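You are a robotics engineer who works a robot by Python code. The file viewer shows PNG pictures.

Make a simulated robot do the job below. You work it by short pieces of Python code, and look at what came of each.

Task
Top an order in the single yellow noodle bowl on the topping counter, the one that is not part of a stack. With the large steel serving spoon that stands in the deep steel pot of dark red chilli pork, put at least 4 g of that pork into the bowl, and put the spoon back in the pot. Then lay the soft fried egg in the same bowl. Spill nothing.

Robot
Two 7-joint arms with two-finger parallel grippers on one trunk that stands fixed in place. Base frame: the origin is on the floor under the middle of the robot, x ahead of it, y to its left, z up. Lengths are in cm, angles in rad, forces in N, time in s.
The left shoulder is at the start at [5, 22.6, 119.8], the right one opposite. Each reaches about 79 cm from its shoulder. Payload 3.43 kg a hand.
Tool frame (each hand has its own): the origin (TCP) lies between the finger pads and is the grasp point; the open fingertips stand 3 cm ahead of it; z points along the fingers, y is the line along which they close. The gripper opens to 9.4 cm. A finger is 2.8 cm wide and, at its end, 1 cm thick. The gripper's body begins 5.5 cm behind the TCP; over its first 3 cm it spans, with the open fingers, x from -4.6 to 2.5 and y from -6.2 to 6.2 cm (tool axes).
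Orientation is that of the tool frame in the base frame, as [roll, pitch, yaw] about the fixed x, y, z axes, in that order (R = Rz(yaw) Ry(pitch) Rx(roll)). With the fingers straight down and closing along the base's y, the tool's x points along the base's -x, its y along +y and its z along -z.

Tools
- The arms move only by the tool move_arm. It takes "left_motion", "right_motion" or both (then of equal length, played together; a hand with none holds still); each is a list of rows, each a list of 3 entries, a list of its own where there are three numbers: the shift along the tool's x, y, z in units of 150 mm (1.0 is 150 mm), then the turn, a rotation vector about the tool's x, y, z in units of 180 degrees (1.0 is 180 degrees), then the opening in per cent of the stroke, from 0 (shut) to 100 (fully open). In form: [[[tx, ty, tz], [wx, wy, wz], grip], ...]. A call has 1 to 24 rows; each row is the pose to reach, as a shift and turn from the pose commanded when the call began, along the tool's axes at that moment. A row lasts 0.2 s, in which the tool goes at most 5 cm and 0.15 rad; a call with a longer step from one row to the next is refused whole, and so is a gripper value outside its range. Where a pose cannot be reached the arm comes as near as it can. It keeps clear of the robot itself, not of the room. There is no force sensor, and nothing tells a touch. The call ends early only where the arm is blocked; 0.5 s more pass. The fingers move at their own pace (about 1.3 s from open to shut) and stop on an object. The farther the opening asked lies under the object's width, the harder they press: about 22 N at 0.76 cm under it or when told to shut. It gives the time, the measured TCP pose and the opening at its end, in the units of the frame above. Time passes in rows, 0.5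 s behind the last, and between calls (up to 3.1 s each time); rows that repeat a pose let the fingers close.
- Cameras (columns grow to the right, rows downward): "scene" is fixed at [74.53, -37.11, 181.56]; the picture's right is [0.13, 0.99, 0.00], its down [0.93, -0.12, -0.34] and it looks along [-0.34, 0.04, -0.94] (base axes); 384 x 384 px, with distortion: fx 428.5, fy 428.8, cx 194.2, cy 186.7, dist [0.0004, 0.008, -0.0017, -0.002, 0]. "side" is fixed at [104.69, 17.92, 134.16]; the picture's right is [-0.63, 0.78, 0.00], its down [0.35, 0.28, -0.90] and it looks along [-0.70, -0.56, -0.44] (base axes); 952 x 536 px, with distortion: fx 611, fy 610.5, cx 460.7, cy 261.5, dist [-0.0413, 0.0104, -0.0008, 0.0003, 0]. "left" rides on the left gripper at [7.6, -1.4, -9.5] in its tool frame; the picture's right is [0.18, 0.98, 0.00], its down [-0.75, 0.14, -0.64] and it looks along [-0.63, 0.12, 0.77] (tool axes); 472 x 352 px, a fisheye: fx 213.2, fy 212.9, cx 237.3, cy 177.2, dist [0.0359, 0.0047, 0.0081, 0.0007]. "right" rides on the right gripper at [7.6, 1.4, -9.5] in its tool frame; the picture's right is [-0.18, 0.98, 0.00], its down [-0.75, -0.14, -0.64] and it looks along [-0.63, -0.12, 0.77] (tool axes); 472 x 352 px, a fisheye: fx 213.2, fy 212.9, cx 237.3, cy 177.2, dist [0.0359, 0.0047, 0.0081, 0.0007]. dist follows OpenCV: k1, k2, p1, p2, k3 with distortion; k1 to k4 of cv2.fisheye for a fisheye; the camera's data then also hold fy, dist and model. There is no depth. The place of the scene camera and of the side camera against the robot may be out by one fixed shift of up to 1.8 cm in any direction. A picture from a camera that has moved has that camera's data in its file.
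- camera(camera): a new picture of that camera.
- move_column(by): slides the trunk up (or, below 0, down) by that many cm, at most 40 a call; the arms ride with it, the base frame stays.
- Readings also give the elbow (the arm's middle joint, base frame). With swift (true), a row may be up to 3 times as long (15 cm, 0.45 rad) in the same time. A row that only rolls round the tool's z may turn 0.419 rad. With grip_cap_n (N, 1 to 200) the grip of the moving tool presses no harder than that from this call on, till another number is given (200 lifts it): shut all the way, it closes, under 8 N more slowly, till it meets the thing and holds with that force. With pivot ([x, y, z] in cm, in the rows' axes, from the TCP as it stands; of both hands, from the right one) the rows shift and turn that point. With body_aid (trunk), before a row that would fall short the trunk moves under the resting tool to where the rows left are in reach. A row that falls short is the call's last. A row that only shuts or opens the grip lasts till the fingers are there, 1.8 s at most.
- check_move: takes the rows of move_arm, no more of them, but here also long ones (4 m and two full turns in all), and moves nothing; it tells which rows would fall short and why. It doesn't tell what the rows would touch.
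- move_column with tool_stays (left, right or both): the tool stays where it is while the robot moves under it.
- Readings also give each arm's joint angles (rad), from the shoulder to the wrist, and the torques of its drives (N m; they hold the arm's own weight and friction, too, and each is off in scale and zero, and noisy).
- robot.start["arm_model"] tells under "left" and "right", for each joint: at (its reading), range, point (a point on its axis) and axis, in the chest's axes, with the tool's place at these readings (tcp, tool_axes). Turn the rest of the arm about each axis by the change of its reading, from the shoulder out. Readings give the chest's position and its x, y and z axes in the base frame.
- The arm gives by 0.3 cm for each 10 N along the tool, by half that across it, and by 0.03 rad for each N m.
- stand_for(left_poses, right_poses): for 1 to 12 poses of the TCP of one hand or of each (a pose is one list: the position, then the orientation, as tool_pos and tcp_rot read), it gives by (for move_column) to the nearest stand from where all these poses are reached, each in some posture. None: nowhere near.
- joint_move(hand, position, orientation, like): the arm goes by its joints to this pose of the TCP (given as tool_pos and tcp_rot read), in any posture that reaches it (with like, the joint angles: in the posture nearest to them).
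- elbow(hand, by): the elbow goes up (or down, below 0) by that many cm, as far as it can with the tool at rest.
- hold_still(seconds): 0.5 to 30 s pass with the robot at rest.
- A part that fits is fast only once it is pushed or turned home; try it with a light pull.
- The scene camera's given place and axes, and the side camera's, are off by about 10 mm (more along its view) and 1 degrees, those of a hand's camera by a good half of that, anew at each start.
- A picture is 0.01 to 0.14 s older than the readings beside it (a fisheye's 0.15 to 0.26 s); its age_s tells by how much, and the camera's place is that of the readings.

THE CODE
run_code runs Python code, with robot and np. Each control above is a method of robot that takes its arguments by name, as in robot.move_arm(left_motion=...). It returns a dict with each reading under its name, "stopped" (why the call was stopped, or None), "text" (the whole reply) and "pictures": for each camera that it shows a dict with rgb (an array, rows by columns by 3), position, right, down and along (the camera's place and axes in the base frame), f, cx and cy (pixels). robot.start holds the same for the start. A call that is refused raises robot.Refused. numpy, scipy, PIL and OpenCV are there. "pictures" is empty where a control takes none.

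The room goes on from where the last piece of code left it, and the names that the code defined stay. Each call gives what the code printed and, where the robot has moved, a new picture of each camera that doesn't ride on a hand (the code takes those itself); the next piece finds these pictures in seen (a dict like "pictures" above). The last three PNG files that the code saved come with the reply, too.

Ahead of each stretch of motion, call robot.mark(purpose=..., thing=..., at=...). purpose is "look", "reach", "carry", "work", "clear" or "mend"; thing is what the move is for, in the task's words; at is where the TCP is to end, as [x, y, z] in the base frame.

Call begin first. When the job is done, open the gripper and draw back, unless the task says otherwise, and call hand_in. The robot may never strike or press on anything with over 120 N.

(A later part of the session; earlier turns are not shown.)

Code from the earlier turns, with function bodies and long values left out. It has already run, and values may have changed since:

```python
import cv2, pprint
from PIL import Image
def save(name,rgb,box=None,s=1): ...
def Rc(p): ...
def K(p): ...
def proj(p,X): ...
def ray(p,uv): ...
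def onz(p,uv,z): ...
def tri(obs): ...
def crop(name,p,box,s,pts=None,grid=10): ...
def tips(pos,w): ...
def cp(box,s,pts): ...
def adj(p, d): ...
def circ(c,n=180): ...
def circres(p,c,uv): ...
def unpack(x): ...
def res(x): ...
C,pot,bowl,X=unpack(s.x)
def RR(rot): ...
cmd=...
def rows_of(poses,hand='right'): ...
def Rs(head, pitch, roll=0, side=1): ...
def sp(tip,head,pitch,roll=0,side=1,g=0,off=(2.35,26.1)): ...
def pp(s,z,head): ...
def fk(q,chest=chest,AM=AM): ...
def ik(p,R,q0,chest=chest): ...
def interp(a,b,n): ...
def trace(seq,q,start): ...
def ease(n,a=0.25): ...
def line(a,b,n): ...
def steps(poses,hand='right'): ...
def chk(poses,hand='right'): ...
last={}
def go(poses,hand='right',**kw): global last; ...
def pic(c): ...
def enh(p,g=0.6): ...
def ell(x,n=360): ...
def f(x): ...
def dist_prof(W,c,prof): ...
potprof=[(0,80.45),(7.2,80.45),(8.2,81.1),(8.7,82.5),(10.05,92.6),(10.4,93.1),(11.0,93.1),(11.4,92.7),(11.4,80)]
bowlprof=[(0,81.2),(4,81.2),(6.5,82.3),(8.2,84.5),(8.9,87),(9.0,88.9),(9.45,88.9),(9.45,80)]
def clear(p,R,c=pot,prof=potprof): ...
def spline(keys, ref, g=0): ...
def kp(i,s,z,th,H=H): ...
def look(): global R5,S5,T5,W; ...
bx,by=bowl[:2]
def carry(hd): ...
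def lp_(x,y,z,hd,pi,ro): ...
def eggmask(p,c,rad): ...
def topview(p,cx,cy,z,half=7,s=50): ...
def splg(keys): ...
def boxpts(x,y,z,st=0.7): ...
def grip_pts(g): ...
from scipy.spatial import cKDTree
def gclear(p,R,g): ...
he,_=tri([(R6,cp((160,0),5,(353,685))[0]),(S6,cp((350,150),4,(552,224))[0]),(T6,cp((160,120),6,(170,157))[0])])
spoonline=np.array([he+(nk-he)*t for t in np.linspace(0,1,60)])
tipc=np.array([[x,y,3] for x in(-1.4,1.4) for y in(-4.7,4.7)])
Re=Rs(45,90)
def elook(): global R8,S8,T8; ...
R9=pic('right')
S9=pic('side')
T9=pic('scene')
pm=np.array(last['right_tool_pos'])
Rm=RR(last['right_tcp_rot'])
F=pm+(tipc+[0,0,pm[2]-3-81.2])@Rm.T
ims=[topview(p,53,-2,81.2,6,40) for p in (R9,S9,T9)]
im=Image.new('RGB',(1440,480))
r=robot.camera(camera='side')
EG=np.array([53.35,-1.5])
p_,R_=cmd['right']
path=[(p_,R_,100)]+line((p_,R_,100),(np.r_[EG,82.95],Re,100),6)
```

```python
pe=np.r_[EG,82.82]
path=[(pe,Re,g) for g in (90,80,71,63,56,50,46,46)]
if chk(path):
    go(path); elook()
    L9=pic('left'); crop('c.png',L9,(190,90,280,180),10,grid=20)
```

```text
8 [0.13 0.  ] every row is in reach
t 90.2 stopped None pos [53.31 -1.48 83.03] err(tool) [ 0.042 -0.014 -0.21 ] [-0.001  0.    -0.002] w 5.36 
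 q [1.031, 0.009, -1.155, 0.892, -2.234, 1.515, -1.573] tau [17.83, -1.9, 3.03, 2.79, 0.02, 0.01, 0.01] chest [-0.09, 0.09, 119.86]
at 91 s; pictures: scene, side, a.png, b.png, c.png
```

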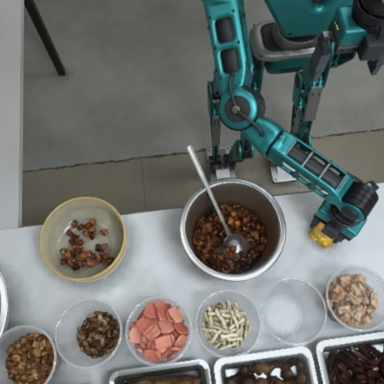

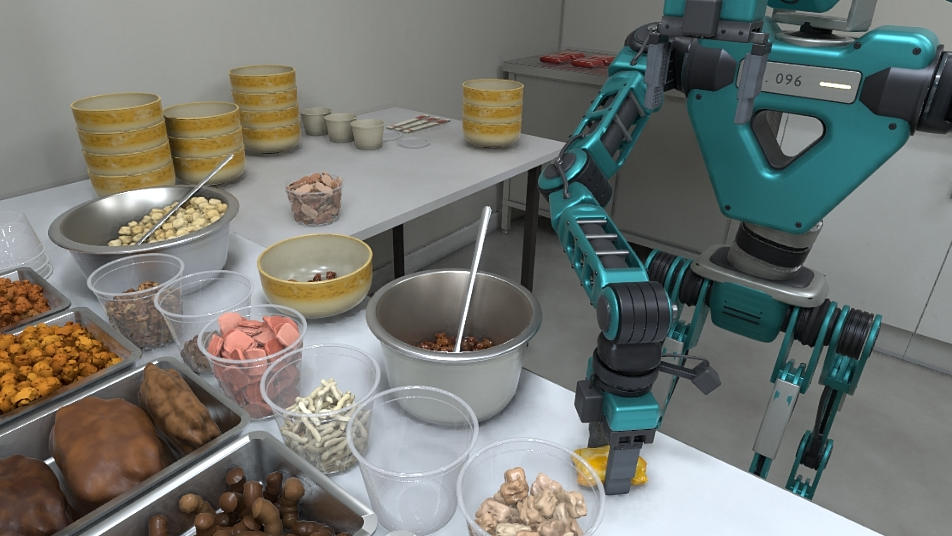

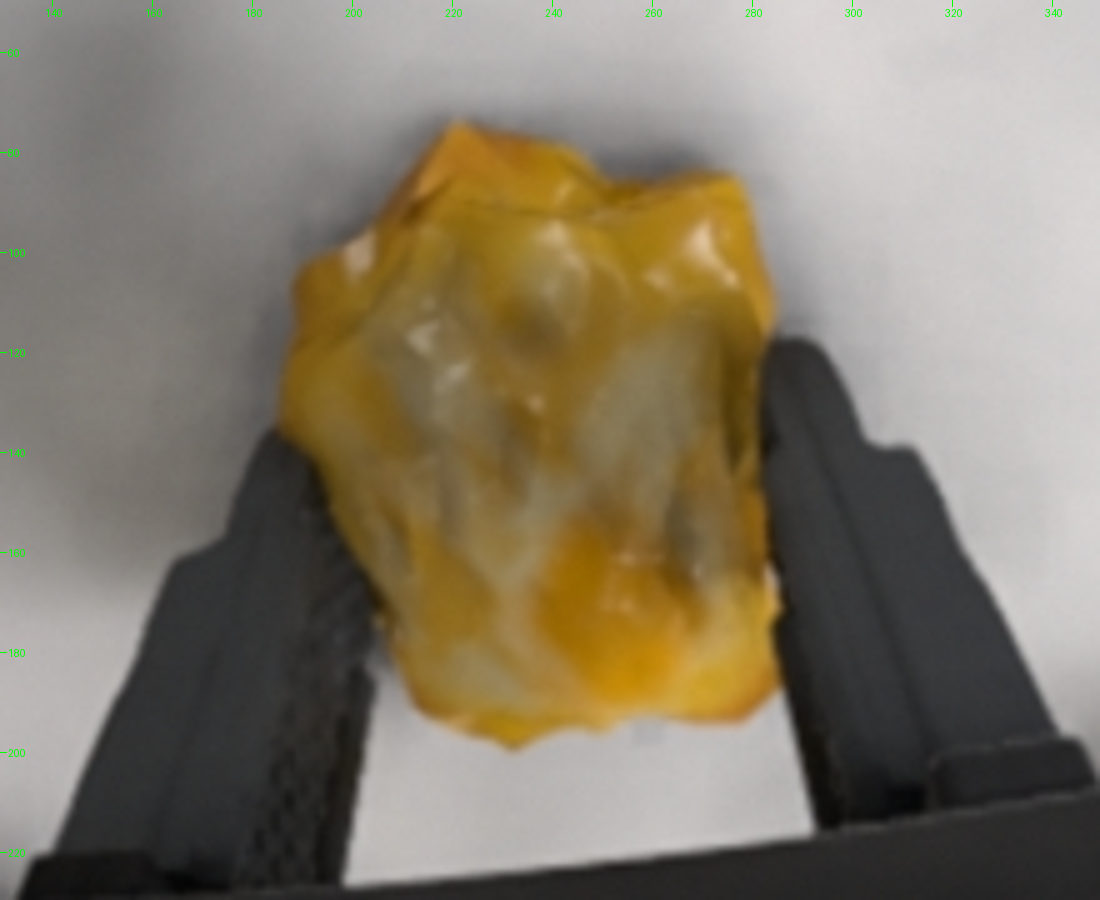

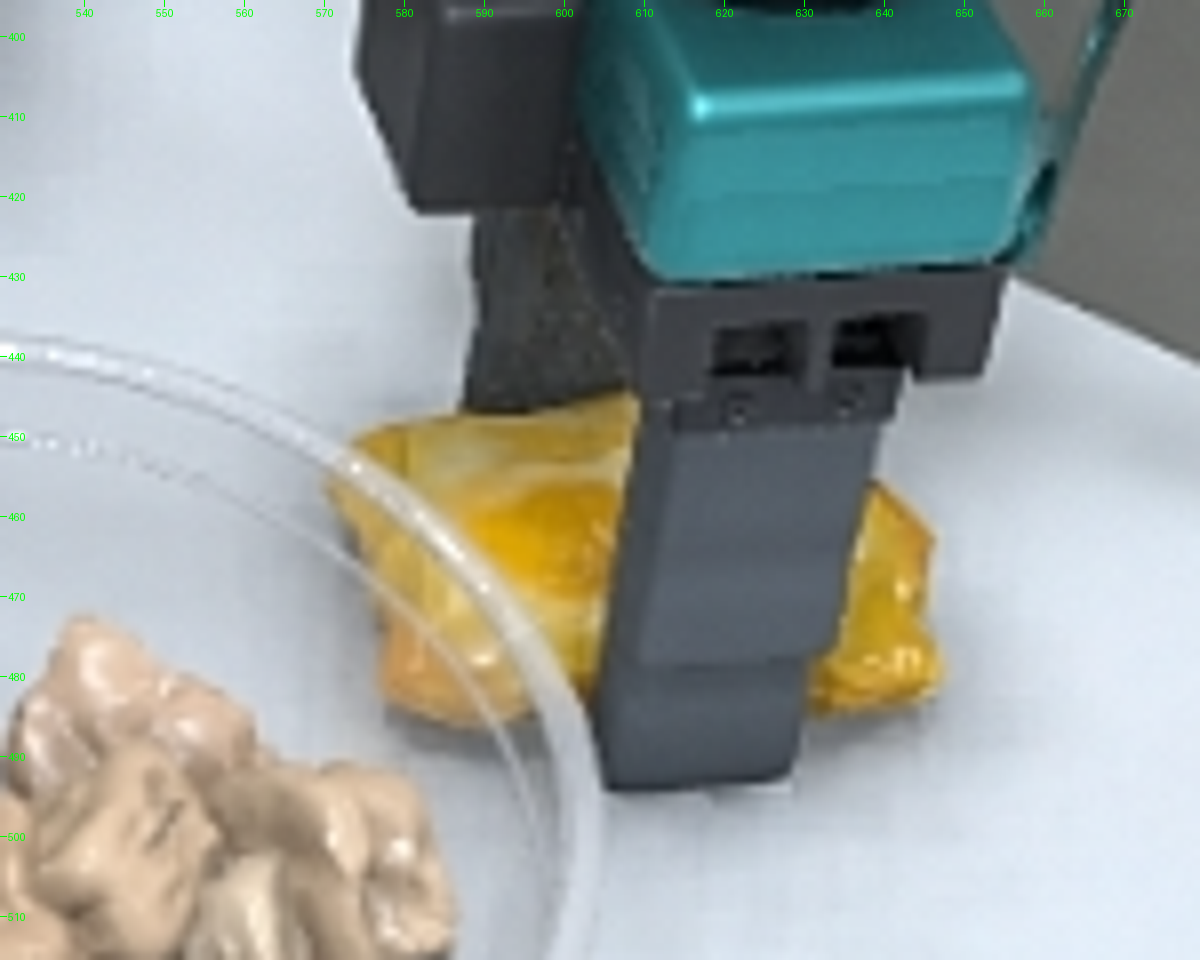

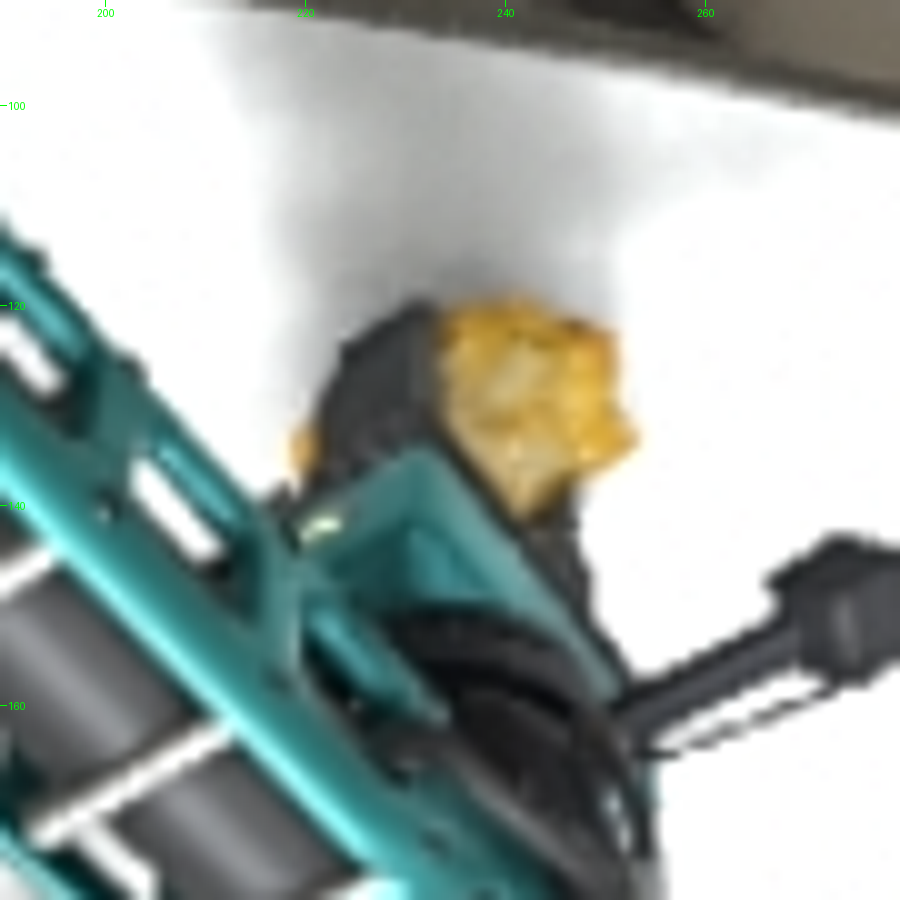

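```python
path=line((pe,Re,46),(np.r_[EG,85.2],Re,46),5)
if chk(path):
    robot.mark(purpose='carry',thing='soft fried egg',at=[float(bx),float(by),86.0])
    go(path)
    Ra=pic('right'); Sa=pic('side')
    r=robot.hold_still(seconds=1.5); print(r['t'],r['right_width'])
    Rb_=pic('right'); Sb=pic('side')
    def pair(name,ps,box,s):
        ims=[Image.fromarray(p['rgb']).crop(box).resize(((box[2]-box[0])*s,(box[3]-box[1])*s),Image.BICUBIC) for p in ps]
        im=Image.new('RGB',(sum(i.width for i in ims),ims[0].height)); [im.paste(k,(ims[0].width*i,0)) for i,k in enumerate(ims)]; im.save(name)
    pair('a.png',[R8,Ra,Rb_],(170,55,310,215),4); pair('b.png',[S8,Sa,Sb],(560,410,660,500),5)
    def flow(a,b,box=(205,90,270,180)):
        g=[cv2.cvtColor(p['rgb'],cv2.COLOR_RGB2GRAY)[box[1]:box[3],box[0]:box[2]].astype(np.float32) for p in (a,b)]
        return cv2.phaseCorrelate(g[0],g[1],cv2.createHanningWindow(g[0].shape[::-1],cv2.CV_32F))
    print(flow(R8,Ra),flow(Ra,Rb_))
```

```text
5 [0.59 0.  ] every row is in reach
t 92.5 stopped None pos [53.31 -1.48 85.25] err(tool) [ 0.042 -0.014 -0.05 ] [-0.001  0.    -0.002] w 4.45 
 q [1.056, 0.031, -1.147, 0.953, -2.215, 1.567, -1.548] tau [21.84, -2.03, 4.51, 3.43, 0.1, -0.01, 0.01] chest [-0.05, 0.09, 119.86]
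94.3 4.41
((9.79569016071125, 24.008787461370606), 0.08096270472915085) ((-0.05542260978425162, -0.0849097677611752), 0.9621352504800867)
at 94 s; pictures: scene, side, a.png, b.png
```

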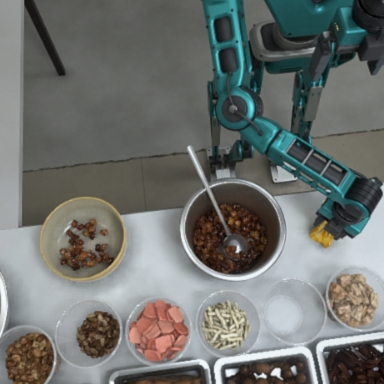

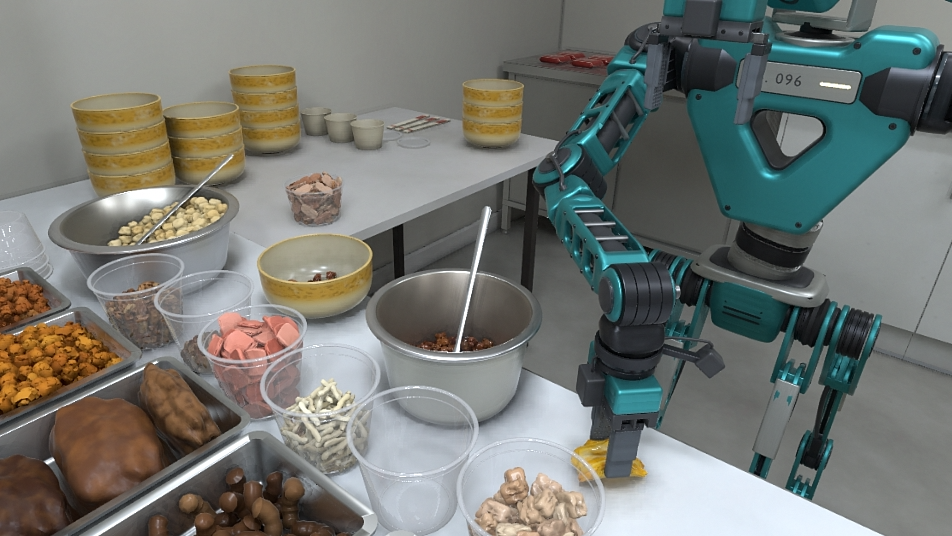

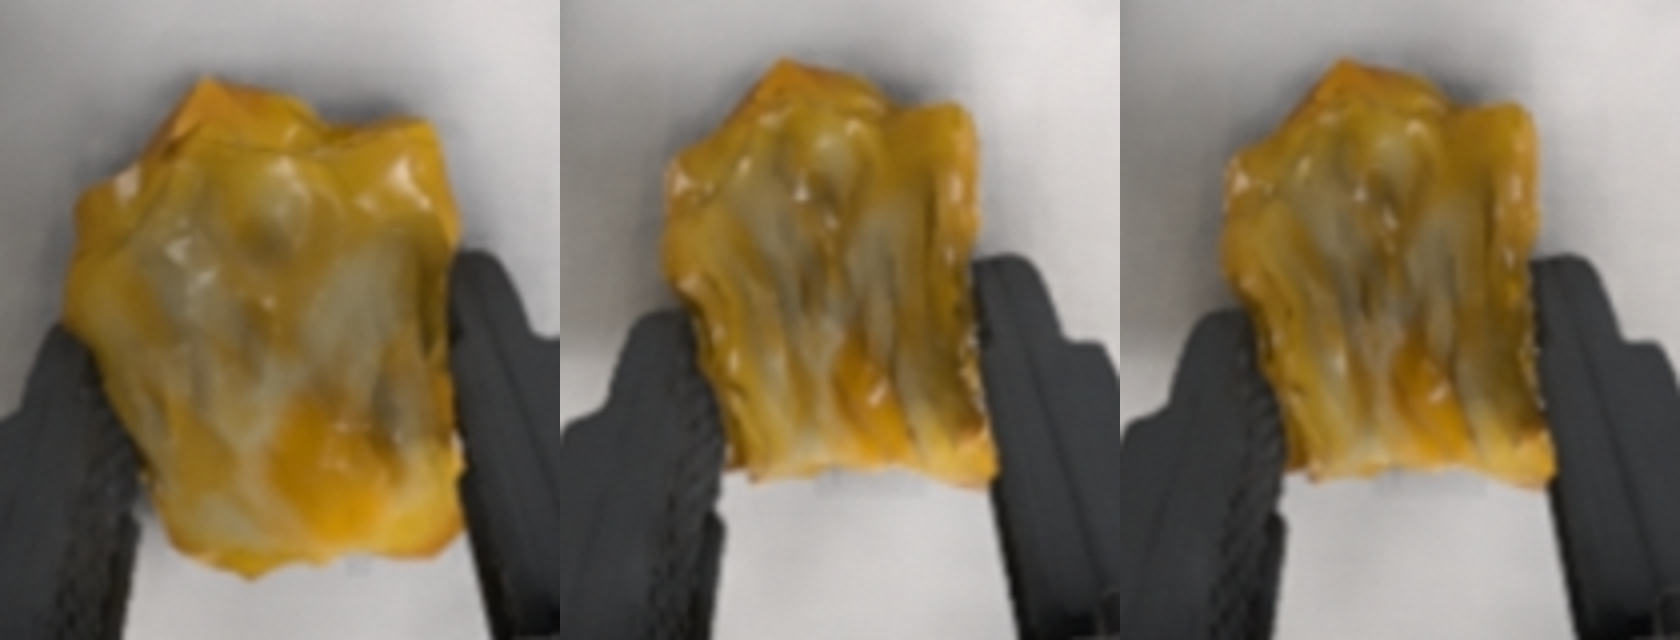

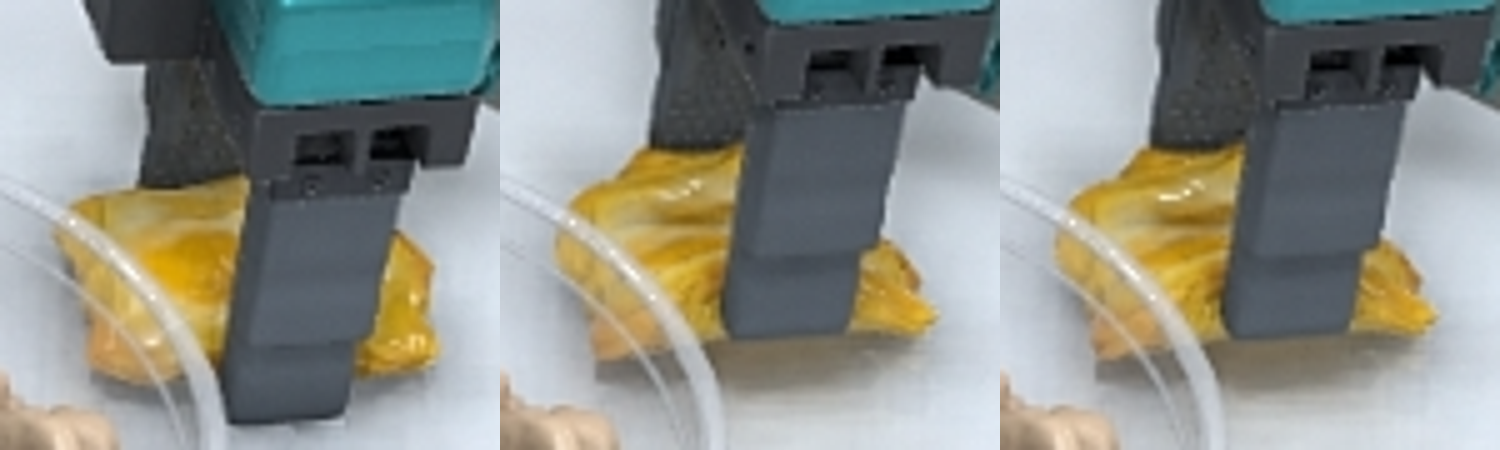

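```python
path=line(cmd['right']+(46,),(np.r_[EG,87.6],Re,46),5)
if chk(path):
    go(path)
    Rc_=pic('right'); Sc=pic('side')
    r=robot.hold_still(seconds=1.0); print(r['t'],r['right_width'])
    Rd=pic('right'); Sd=pic('side'); Ld=pic('left')
    pair('a.png',[Rb_,Rc_,Rd],(170,55,310,215),4); pair('b.png',[Sb,Sc,Sd],(560,400,660,500),5)
    print(flow(Rb_,Rc_),flow(Rc_,Rd))
    pm=np.array(r['right_tool_pos']);Rm=RR(r['right_tcp_rot'])
    F=pm+np.array([[x,y,z] for x in(-1.4,1.4) for y in(-2.2,) for z in (3,2,1)])@Rm.T
    crop('c.png',Sd,(560,390,660,490),10,proj(Sd,F))
```

```text
5 [0.595 0.   ] every row is in reach
t 95.6 stopped None pos [53.38 -1.44 87.65] err(tool) [ 0.021  0.064 -0.05 ] [-0.001  0.    -0.002] w 4.4 
 q [1.087, 0.045, -1.136, 1.0, -2.192, 1.618, -1.527] tau [22.2, -3.04, 4.85, 3.03, 0.17, 0.04, -0.05] chest [-0.05, 0.09, 119.86]
97.2 4.4
((0.05351202287539536, -1.5668778547253126), 0.7248968136163405) ((0.0022973933333005903, 0.09184907417018451), 0.9714533355500963)
at 98 s; pictures: scene, side, a.png, b.png, c.png
```

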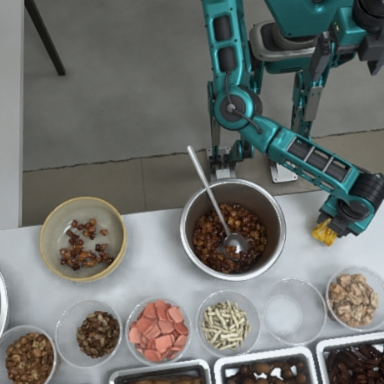

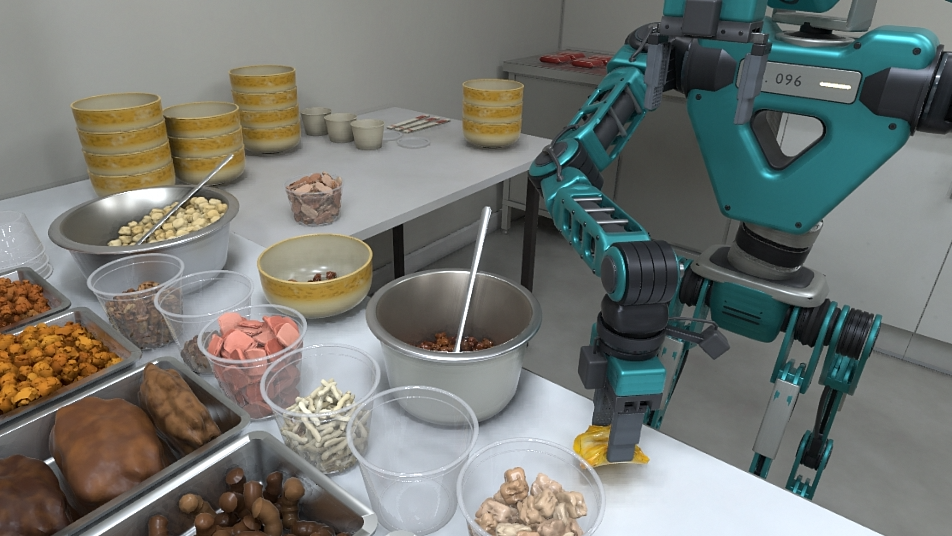

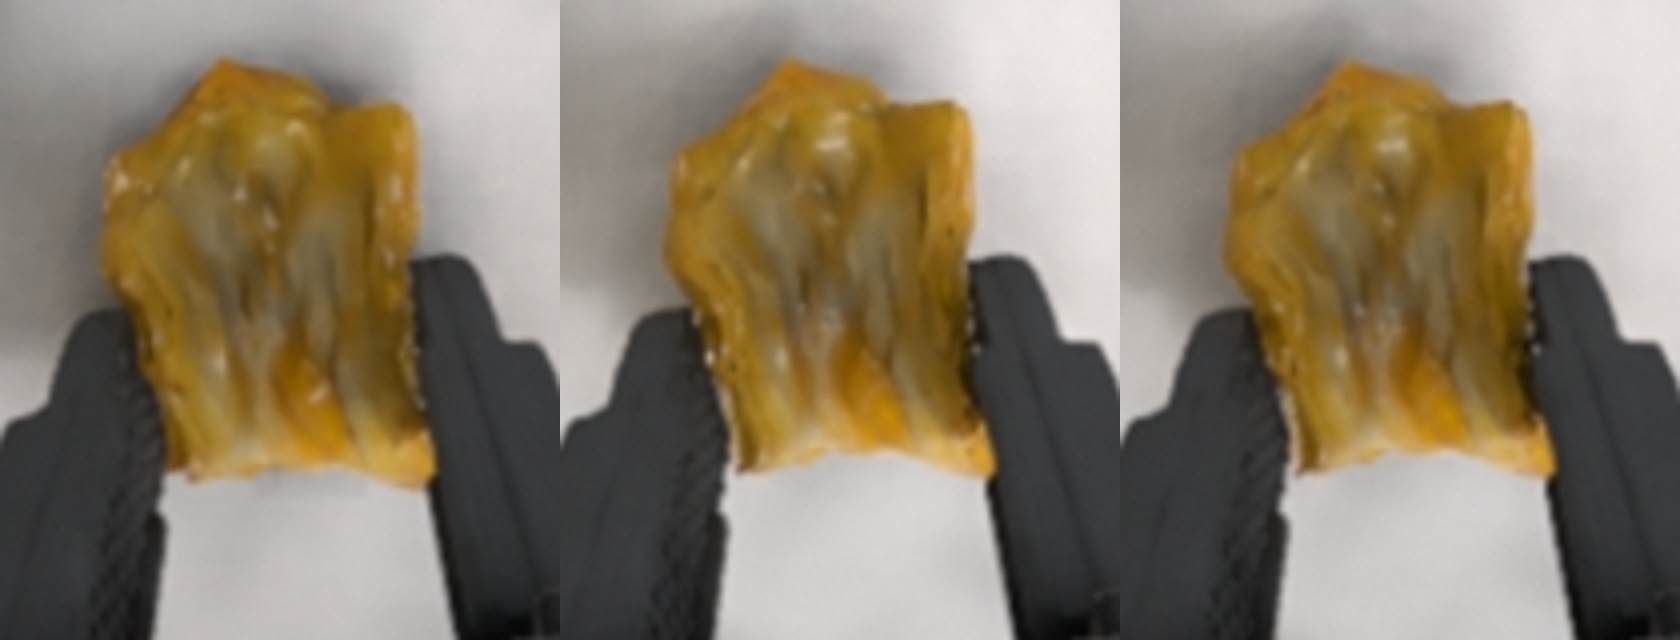

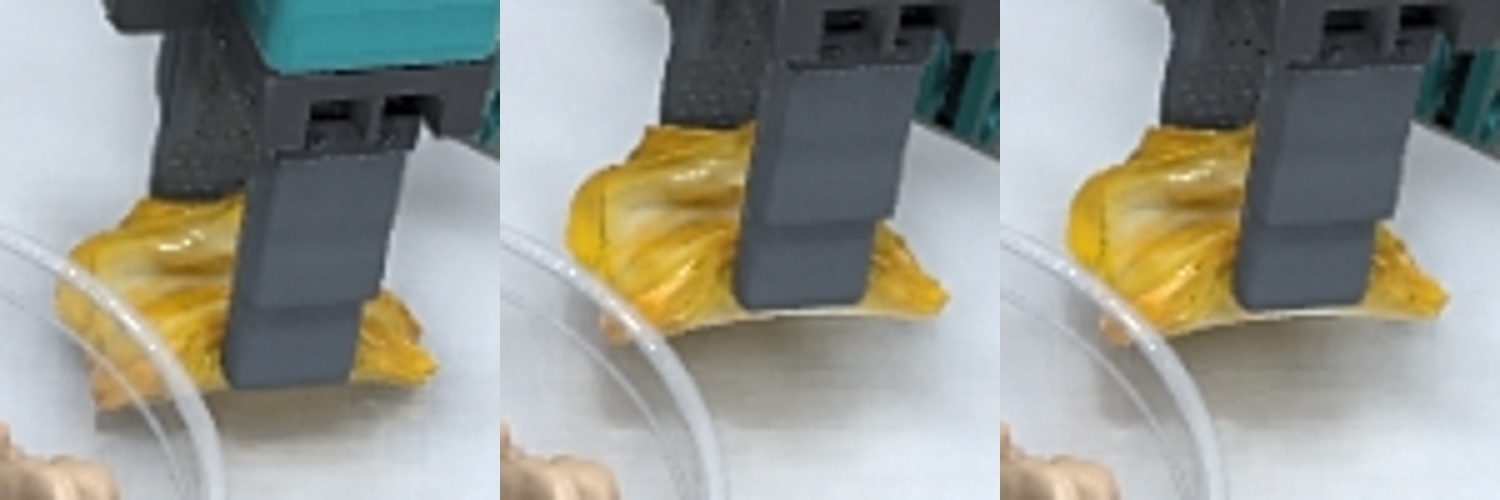

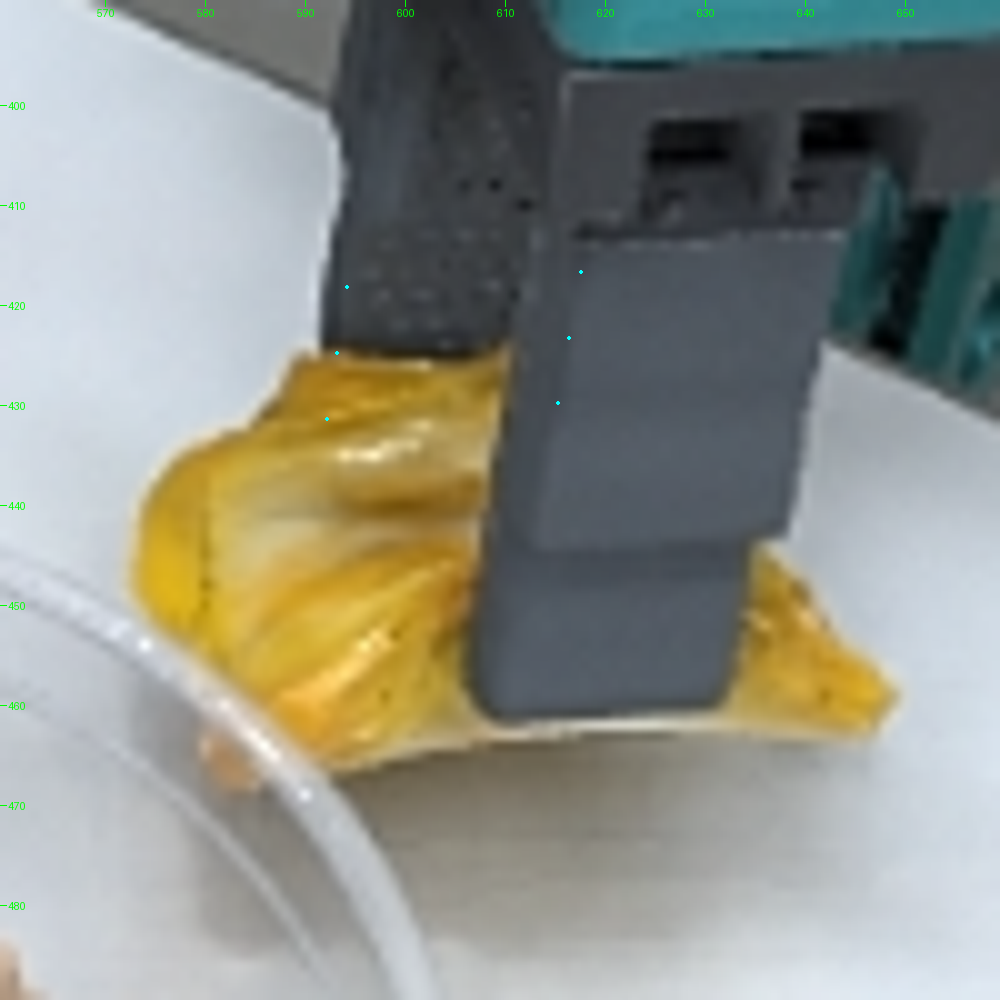

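```python
keys=[[0,*EG,87.6,45,90,0,46],[1,*EG,88.3,45,90,0,46],[5,53.3,-3.2,97.2,45,90,0,46],[8,53,-10.5,101.3,43,90,0,46],[12,52.2,-25.5,102,37,90,0,46],[16,51,-42,101,29,90,0,46],[20,50,-55,96.5,22,90,0,46],[23,bx,by+.1,91.8,20,90,0,46],[24,bx,by,91.2,20,90,0,46]]
path=splg(keys)
eggpts=boxpts((-4.6,4.6),(-3.2,3.2),(2,5.8),1.0)
sh=np.array([5,-22.56,119.86])
def segd(a,b,x): t=np.clip((x-a)@(b-a)/((b-a)@(b-a)),0,1); return np.linalg.norm(a+t*(b-a)-x)
J=fk(np.array(last['right_joint angles']))[2]; l1_,l2_=np.linalg.norm(J[3]-J[1]),np.linalg.norm(J[5]-J[3]); print(l1_,l2_)
for p,R,g in path:
    w=p-19*R[:,2]; d=np.linalg.norm(w-sh); a=(w-sh)/d; k=(d*d+l1_**2-l2_**2)/(2*d); rr=np.sqrt(max(0,l1_**2-k*k))
    e1=np.cross(a,[0,0,1]);e1/=np.linalg.norm(e1);e2=np.cross(a,e1); m=99
    for ph in np.linspace(-np.pi/2,np.pi/2,37):
        e=sh+k*a+rr*(np.cos(ph)*e1+np.sin(ph)*e2)
        if (w[2]-e[2])/l2_<np.sin(0.44): m=min(m,segd(sh,e,he),segd(e,w,he))
    We=p+eggpts@R.T
    print(np.round(p,1),'reach',round(d,1),'arm-spoon',round(m,1),'egg-pot',round(dist_prof(We,pot,potprof),1),'egg-bowl',round(dist_prof(We,bowl,bowlprof),1),'egg-spoon',round(cKDTree(We).query(spoonline)[0].min(),1))
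chk(path)
print(robot.check_move(right_motion=rows_of(path[1::2]+[(np.array([bx,by,86]),Rs(20,90),46)]))['text'])
```

```text
30.449598041811853 29.472227482205145
[53.4 -1.5 88.3] reach 54.2 arm-spoon 12.8 egg-pot 6.9 egg-bowl 41.7 egg-spoon 18.6
[53.3 -1.6 89.9] reach 53.8 arm-spoon 12.8 egg-pot 6.8 egg-bowl 41.5 egg-spoon 18.5
[53.3 -2.  92.4] reach 53.2 arm-spoon 12.7 egg-pot 6.4 egg-bowl 41.2 egg-spoon 18.2
[53.3 -2.5 95. ] reach 52.6 arm-spoon 12.8 egg-pot 5.9 egg-bowl 40.6 egg-spoon 18.2
[53.3 -3.2 97.2] reach 52.2 arm-spoon 12.8 egg-pot 5.2 egg-bowl 40.0 egg-spoon 18.2
[53.2 -4.8 98.9] reach 51.5 arm-spoon 12.2 egg-pot 3.6 egg-bowl 38.6 egg-spoon 17.5
[ 53.1  -7.5 100.5] reach 50.4 arm-spoon 11.0 egg-pot 2.0 egg-bowl 36.1 egg-spoon 16.0
[ 53.  -10.5 101.3] reach 49.5 arm-spoon 9.8 egg-pot 2.4 egg-bowl 33.3 egg-spoon 14.1
[ 52.8 -13.8 101.6] reach 48.7 arm-spoon 9.6 egg-pot 2.7 egg-bowl 30.1 egg-spoon 11.9
[ 52.7 -17.5 101.8] reach 47.9 arm-spoon 9.8 egg-pot 2.9 egg-bowl 26.5 egg-spoon 9.9
[ 52.4 -21.5 102. ] reach 47.5 arm-spoon 10.4 egg-pot 3.2 egg-bowl 22.7 egg-spoon 8.1
[ 52.2 -25.5 102. ] reach 47.3 arm-spoon 11.3 egg-pot 5.2 egg-bowl 19.0 egg-spoon 6.3
[ 51.9 -29.6 101.9] reach 47.5 arm-spoon 12.5 egg-pot 3.0 egg-bowl 15.2 egg-spoon 4.6
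[ 51.6 -33.9 101.7] reach 48.0 arm-spoon 13.8 egg-pot 2.8 egg-bowl 11.4 egg-spoon 4.5
[ 51.3 -38.1 101.4] reach 48.8 arm-spoon 14.2 egg-pot 2.5 egg-bowl 8.2 egg-spoon 7.1
[ 51. -42. 101.] reach 49.9 arm-spoon 15.7 egg-pot 2.1 egg-bowl 6.4 egg-spoon 10.1
[ 50.7 -45.8 100.3] reach 51.3 arm-spoon 15.1 egg-pot 4.1 egg-bowl 5.6 egg-spoon 13.3
[ 50.4 -49.6  99.2] reach 52.9 arm-spoon 13.4 egg-pot 7.5 egg-bowl 4.5 egg-spoon 16.5
[ 50.2 -52.9  97.9] reach 54.5 arm-spoon 11.1 egg-pot 10.8 egg-bowl 3.2 egg-spoon 19.4
[ 50.  -55.   96.5] reach 55.6 arm-spoon 12.1 egg-pot 12.9 egg-bowl 1.9 egg-spoon 21.4
[ 49.9 -56.3  94.9] reach 56.5 arm-spoon 12.7 egg-pot 14.3 egg-bowl 1.8 egg-spoon 22.7
[ 49.8 -57.3  93.1] reach 57.2 arm-spoon 13.1 egg-pot 15.3 egg-bowl 2.7 egg-spoon 23.8
[ 49.7 -57.8  91.8] reach 57.7 arm-spoon 13.3 egg-pot 15.8 egg-bowl 2.8 egg-spoon 24.4
[ 49.7 -57.9  91.2] reach 57.8 arm-spoon 13.3 egg-pot 15.9 egg-bowl 2.6 egg-spoon 24.6
24 [4.307 0.037] every row is in reach
every row is in reach
at 99 s; pictures: scene, side
```

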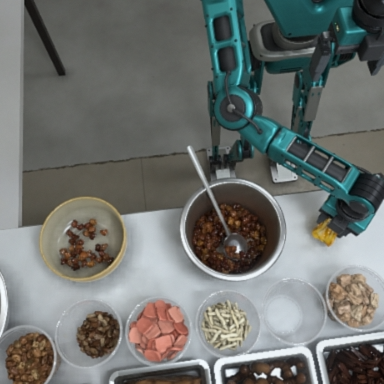

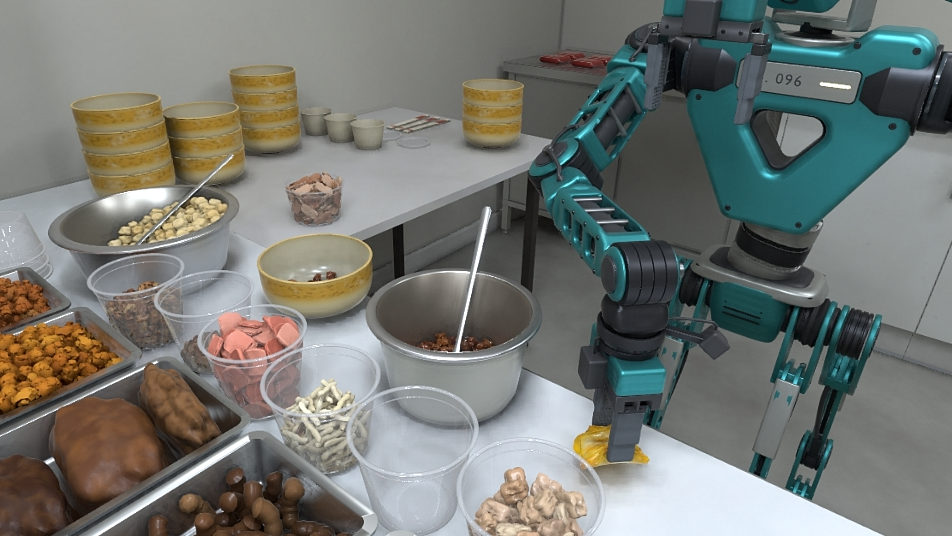

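```python
Re_=pic('right'); fl=flow(Rd,Re_); print(fl)
if np.hypot(*fl[0])<0.6:
    robot.mark(purpose='carry',thing='soft fried egg',at=[float(bx),float(by),87.0])
    go(path); elook()
    print(flow(Re_,R8), last['right_elbow'])
    crop('c.png',T8,(20,170,150,295),8)
```

```text
((0.07962390619411508, -0.03505447726765709), 0.9246778935561946)
t 104.0 stopped None pos [ 49.7  -57.76  91.26] err(tool) [ 0.15   0.022 -0.06 ] [-0.004  0.    -0.004] w 4.39 
 q [1.173, 0.967, -1.108, 0.675, -1.808, 1.475, -2.257] tau [17.55, 7.1, 4.36, 1.74, 0.18, -0.09, 0.0] chest [-0.05, 0.08, 119.85]
((-1.4599008245437872, 0.1696475907752628), 0.5589586640581673) [22.59, -46.6, 113.36]
at 104 s; pictures: scene, side, a.png, b.png, c.png
```

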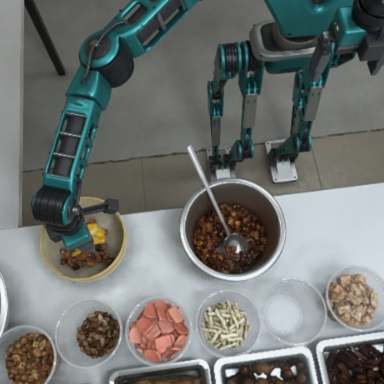

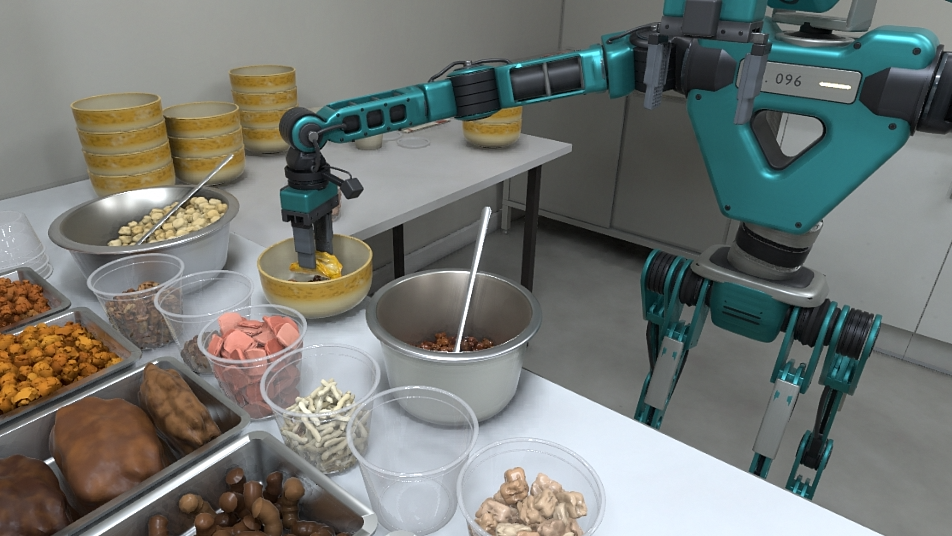

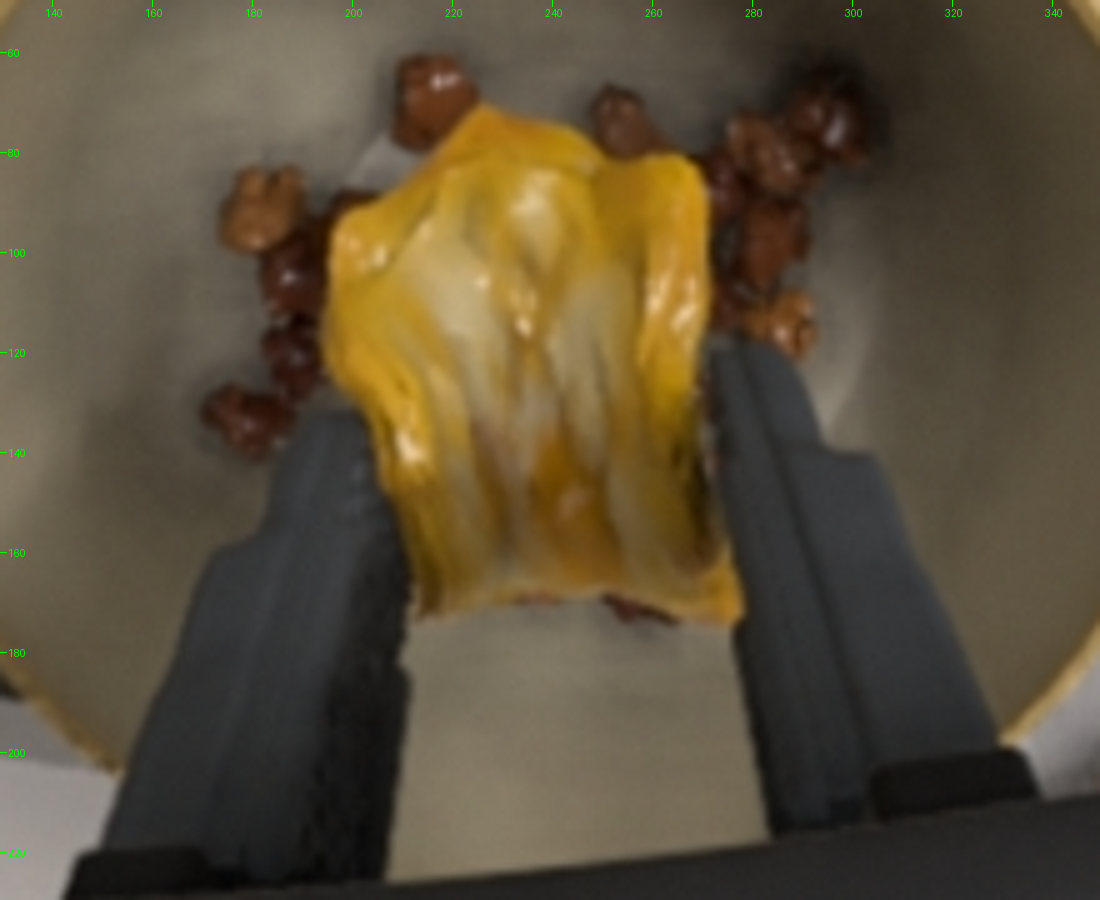

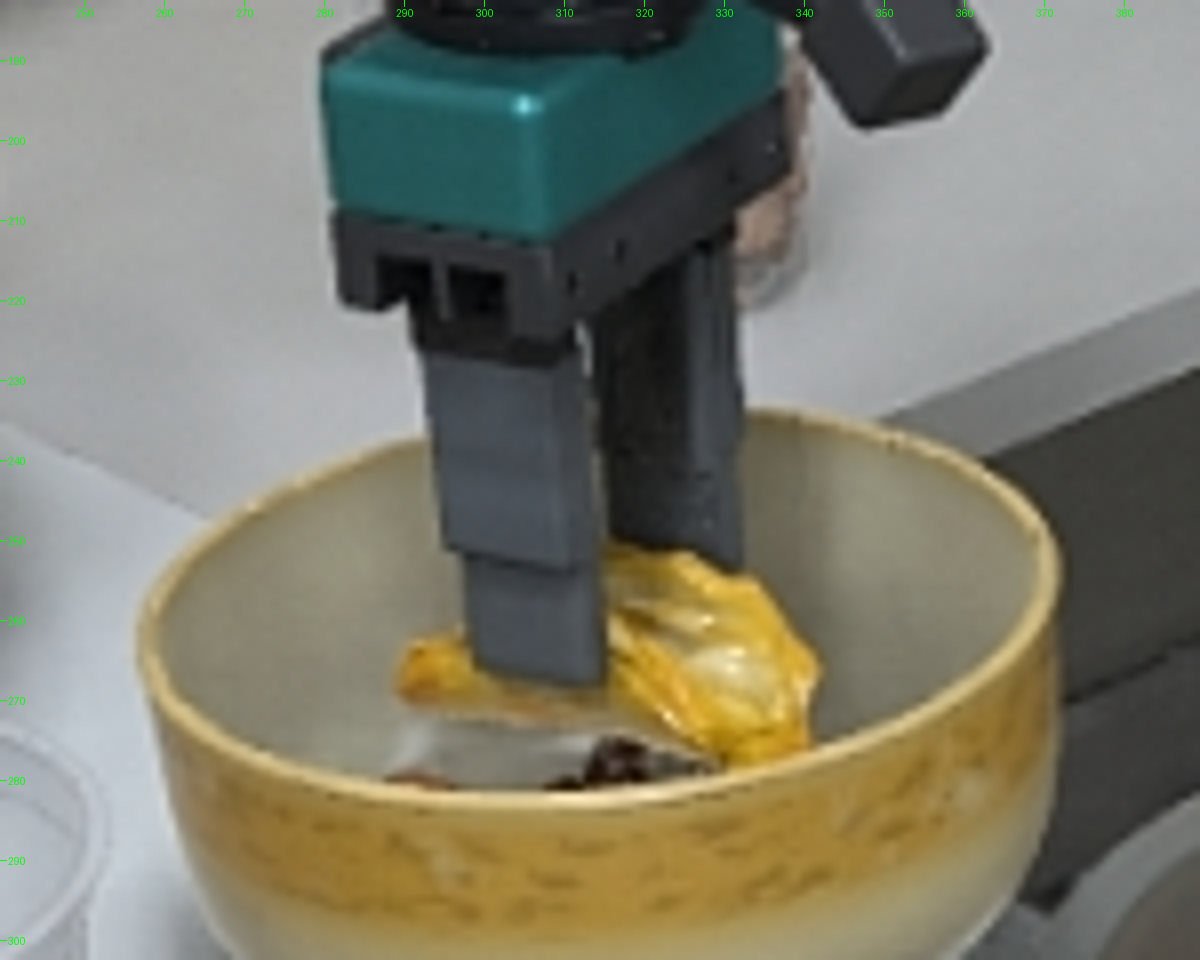

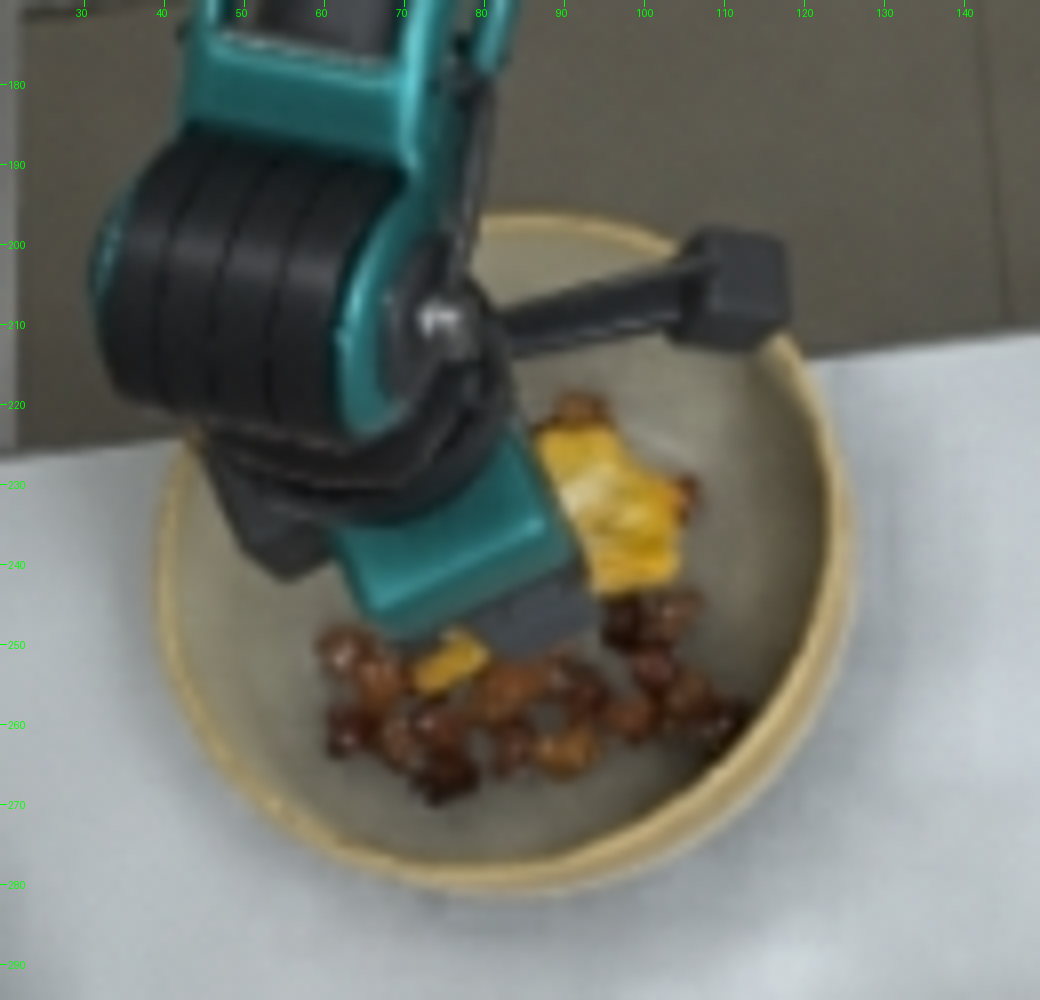

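```python
p_,R_=cmd['right']; pl=np.array([bx,by,87.2])
path=line((p_,R_,46),(pl,R_,46),6)+[(pl+[0,0,-dz],R_,g) for dz,g in ((0.1,54),(0.2,63),(0.3,73),(0.3,84),(0.3,94))]
if chk(path):
    go(path); elook()
    crop('c.png',T8,(20,170,150,295),8)
```

```text
11 [0.827 0.   ] every row is in reach
t 107.0 stopped None pos [ 49.7  -57.78  86.94] err(tool) [ 0.131  0.016 -0.04 ] [-0.004  0.002 -0.004] w 8.81 
 q [1.121, 0.895, -1.11, 0.548, -1.796, 1.388, -2.314] tau [17.63, 7.48, 3.25, 1.28, 0.1, 0.03, -0.01] chest [-0.05, 0.09, 119.85]
at 108 s; pictures: scene, side, a.png, b.png, c.png
```

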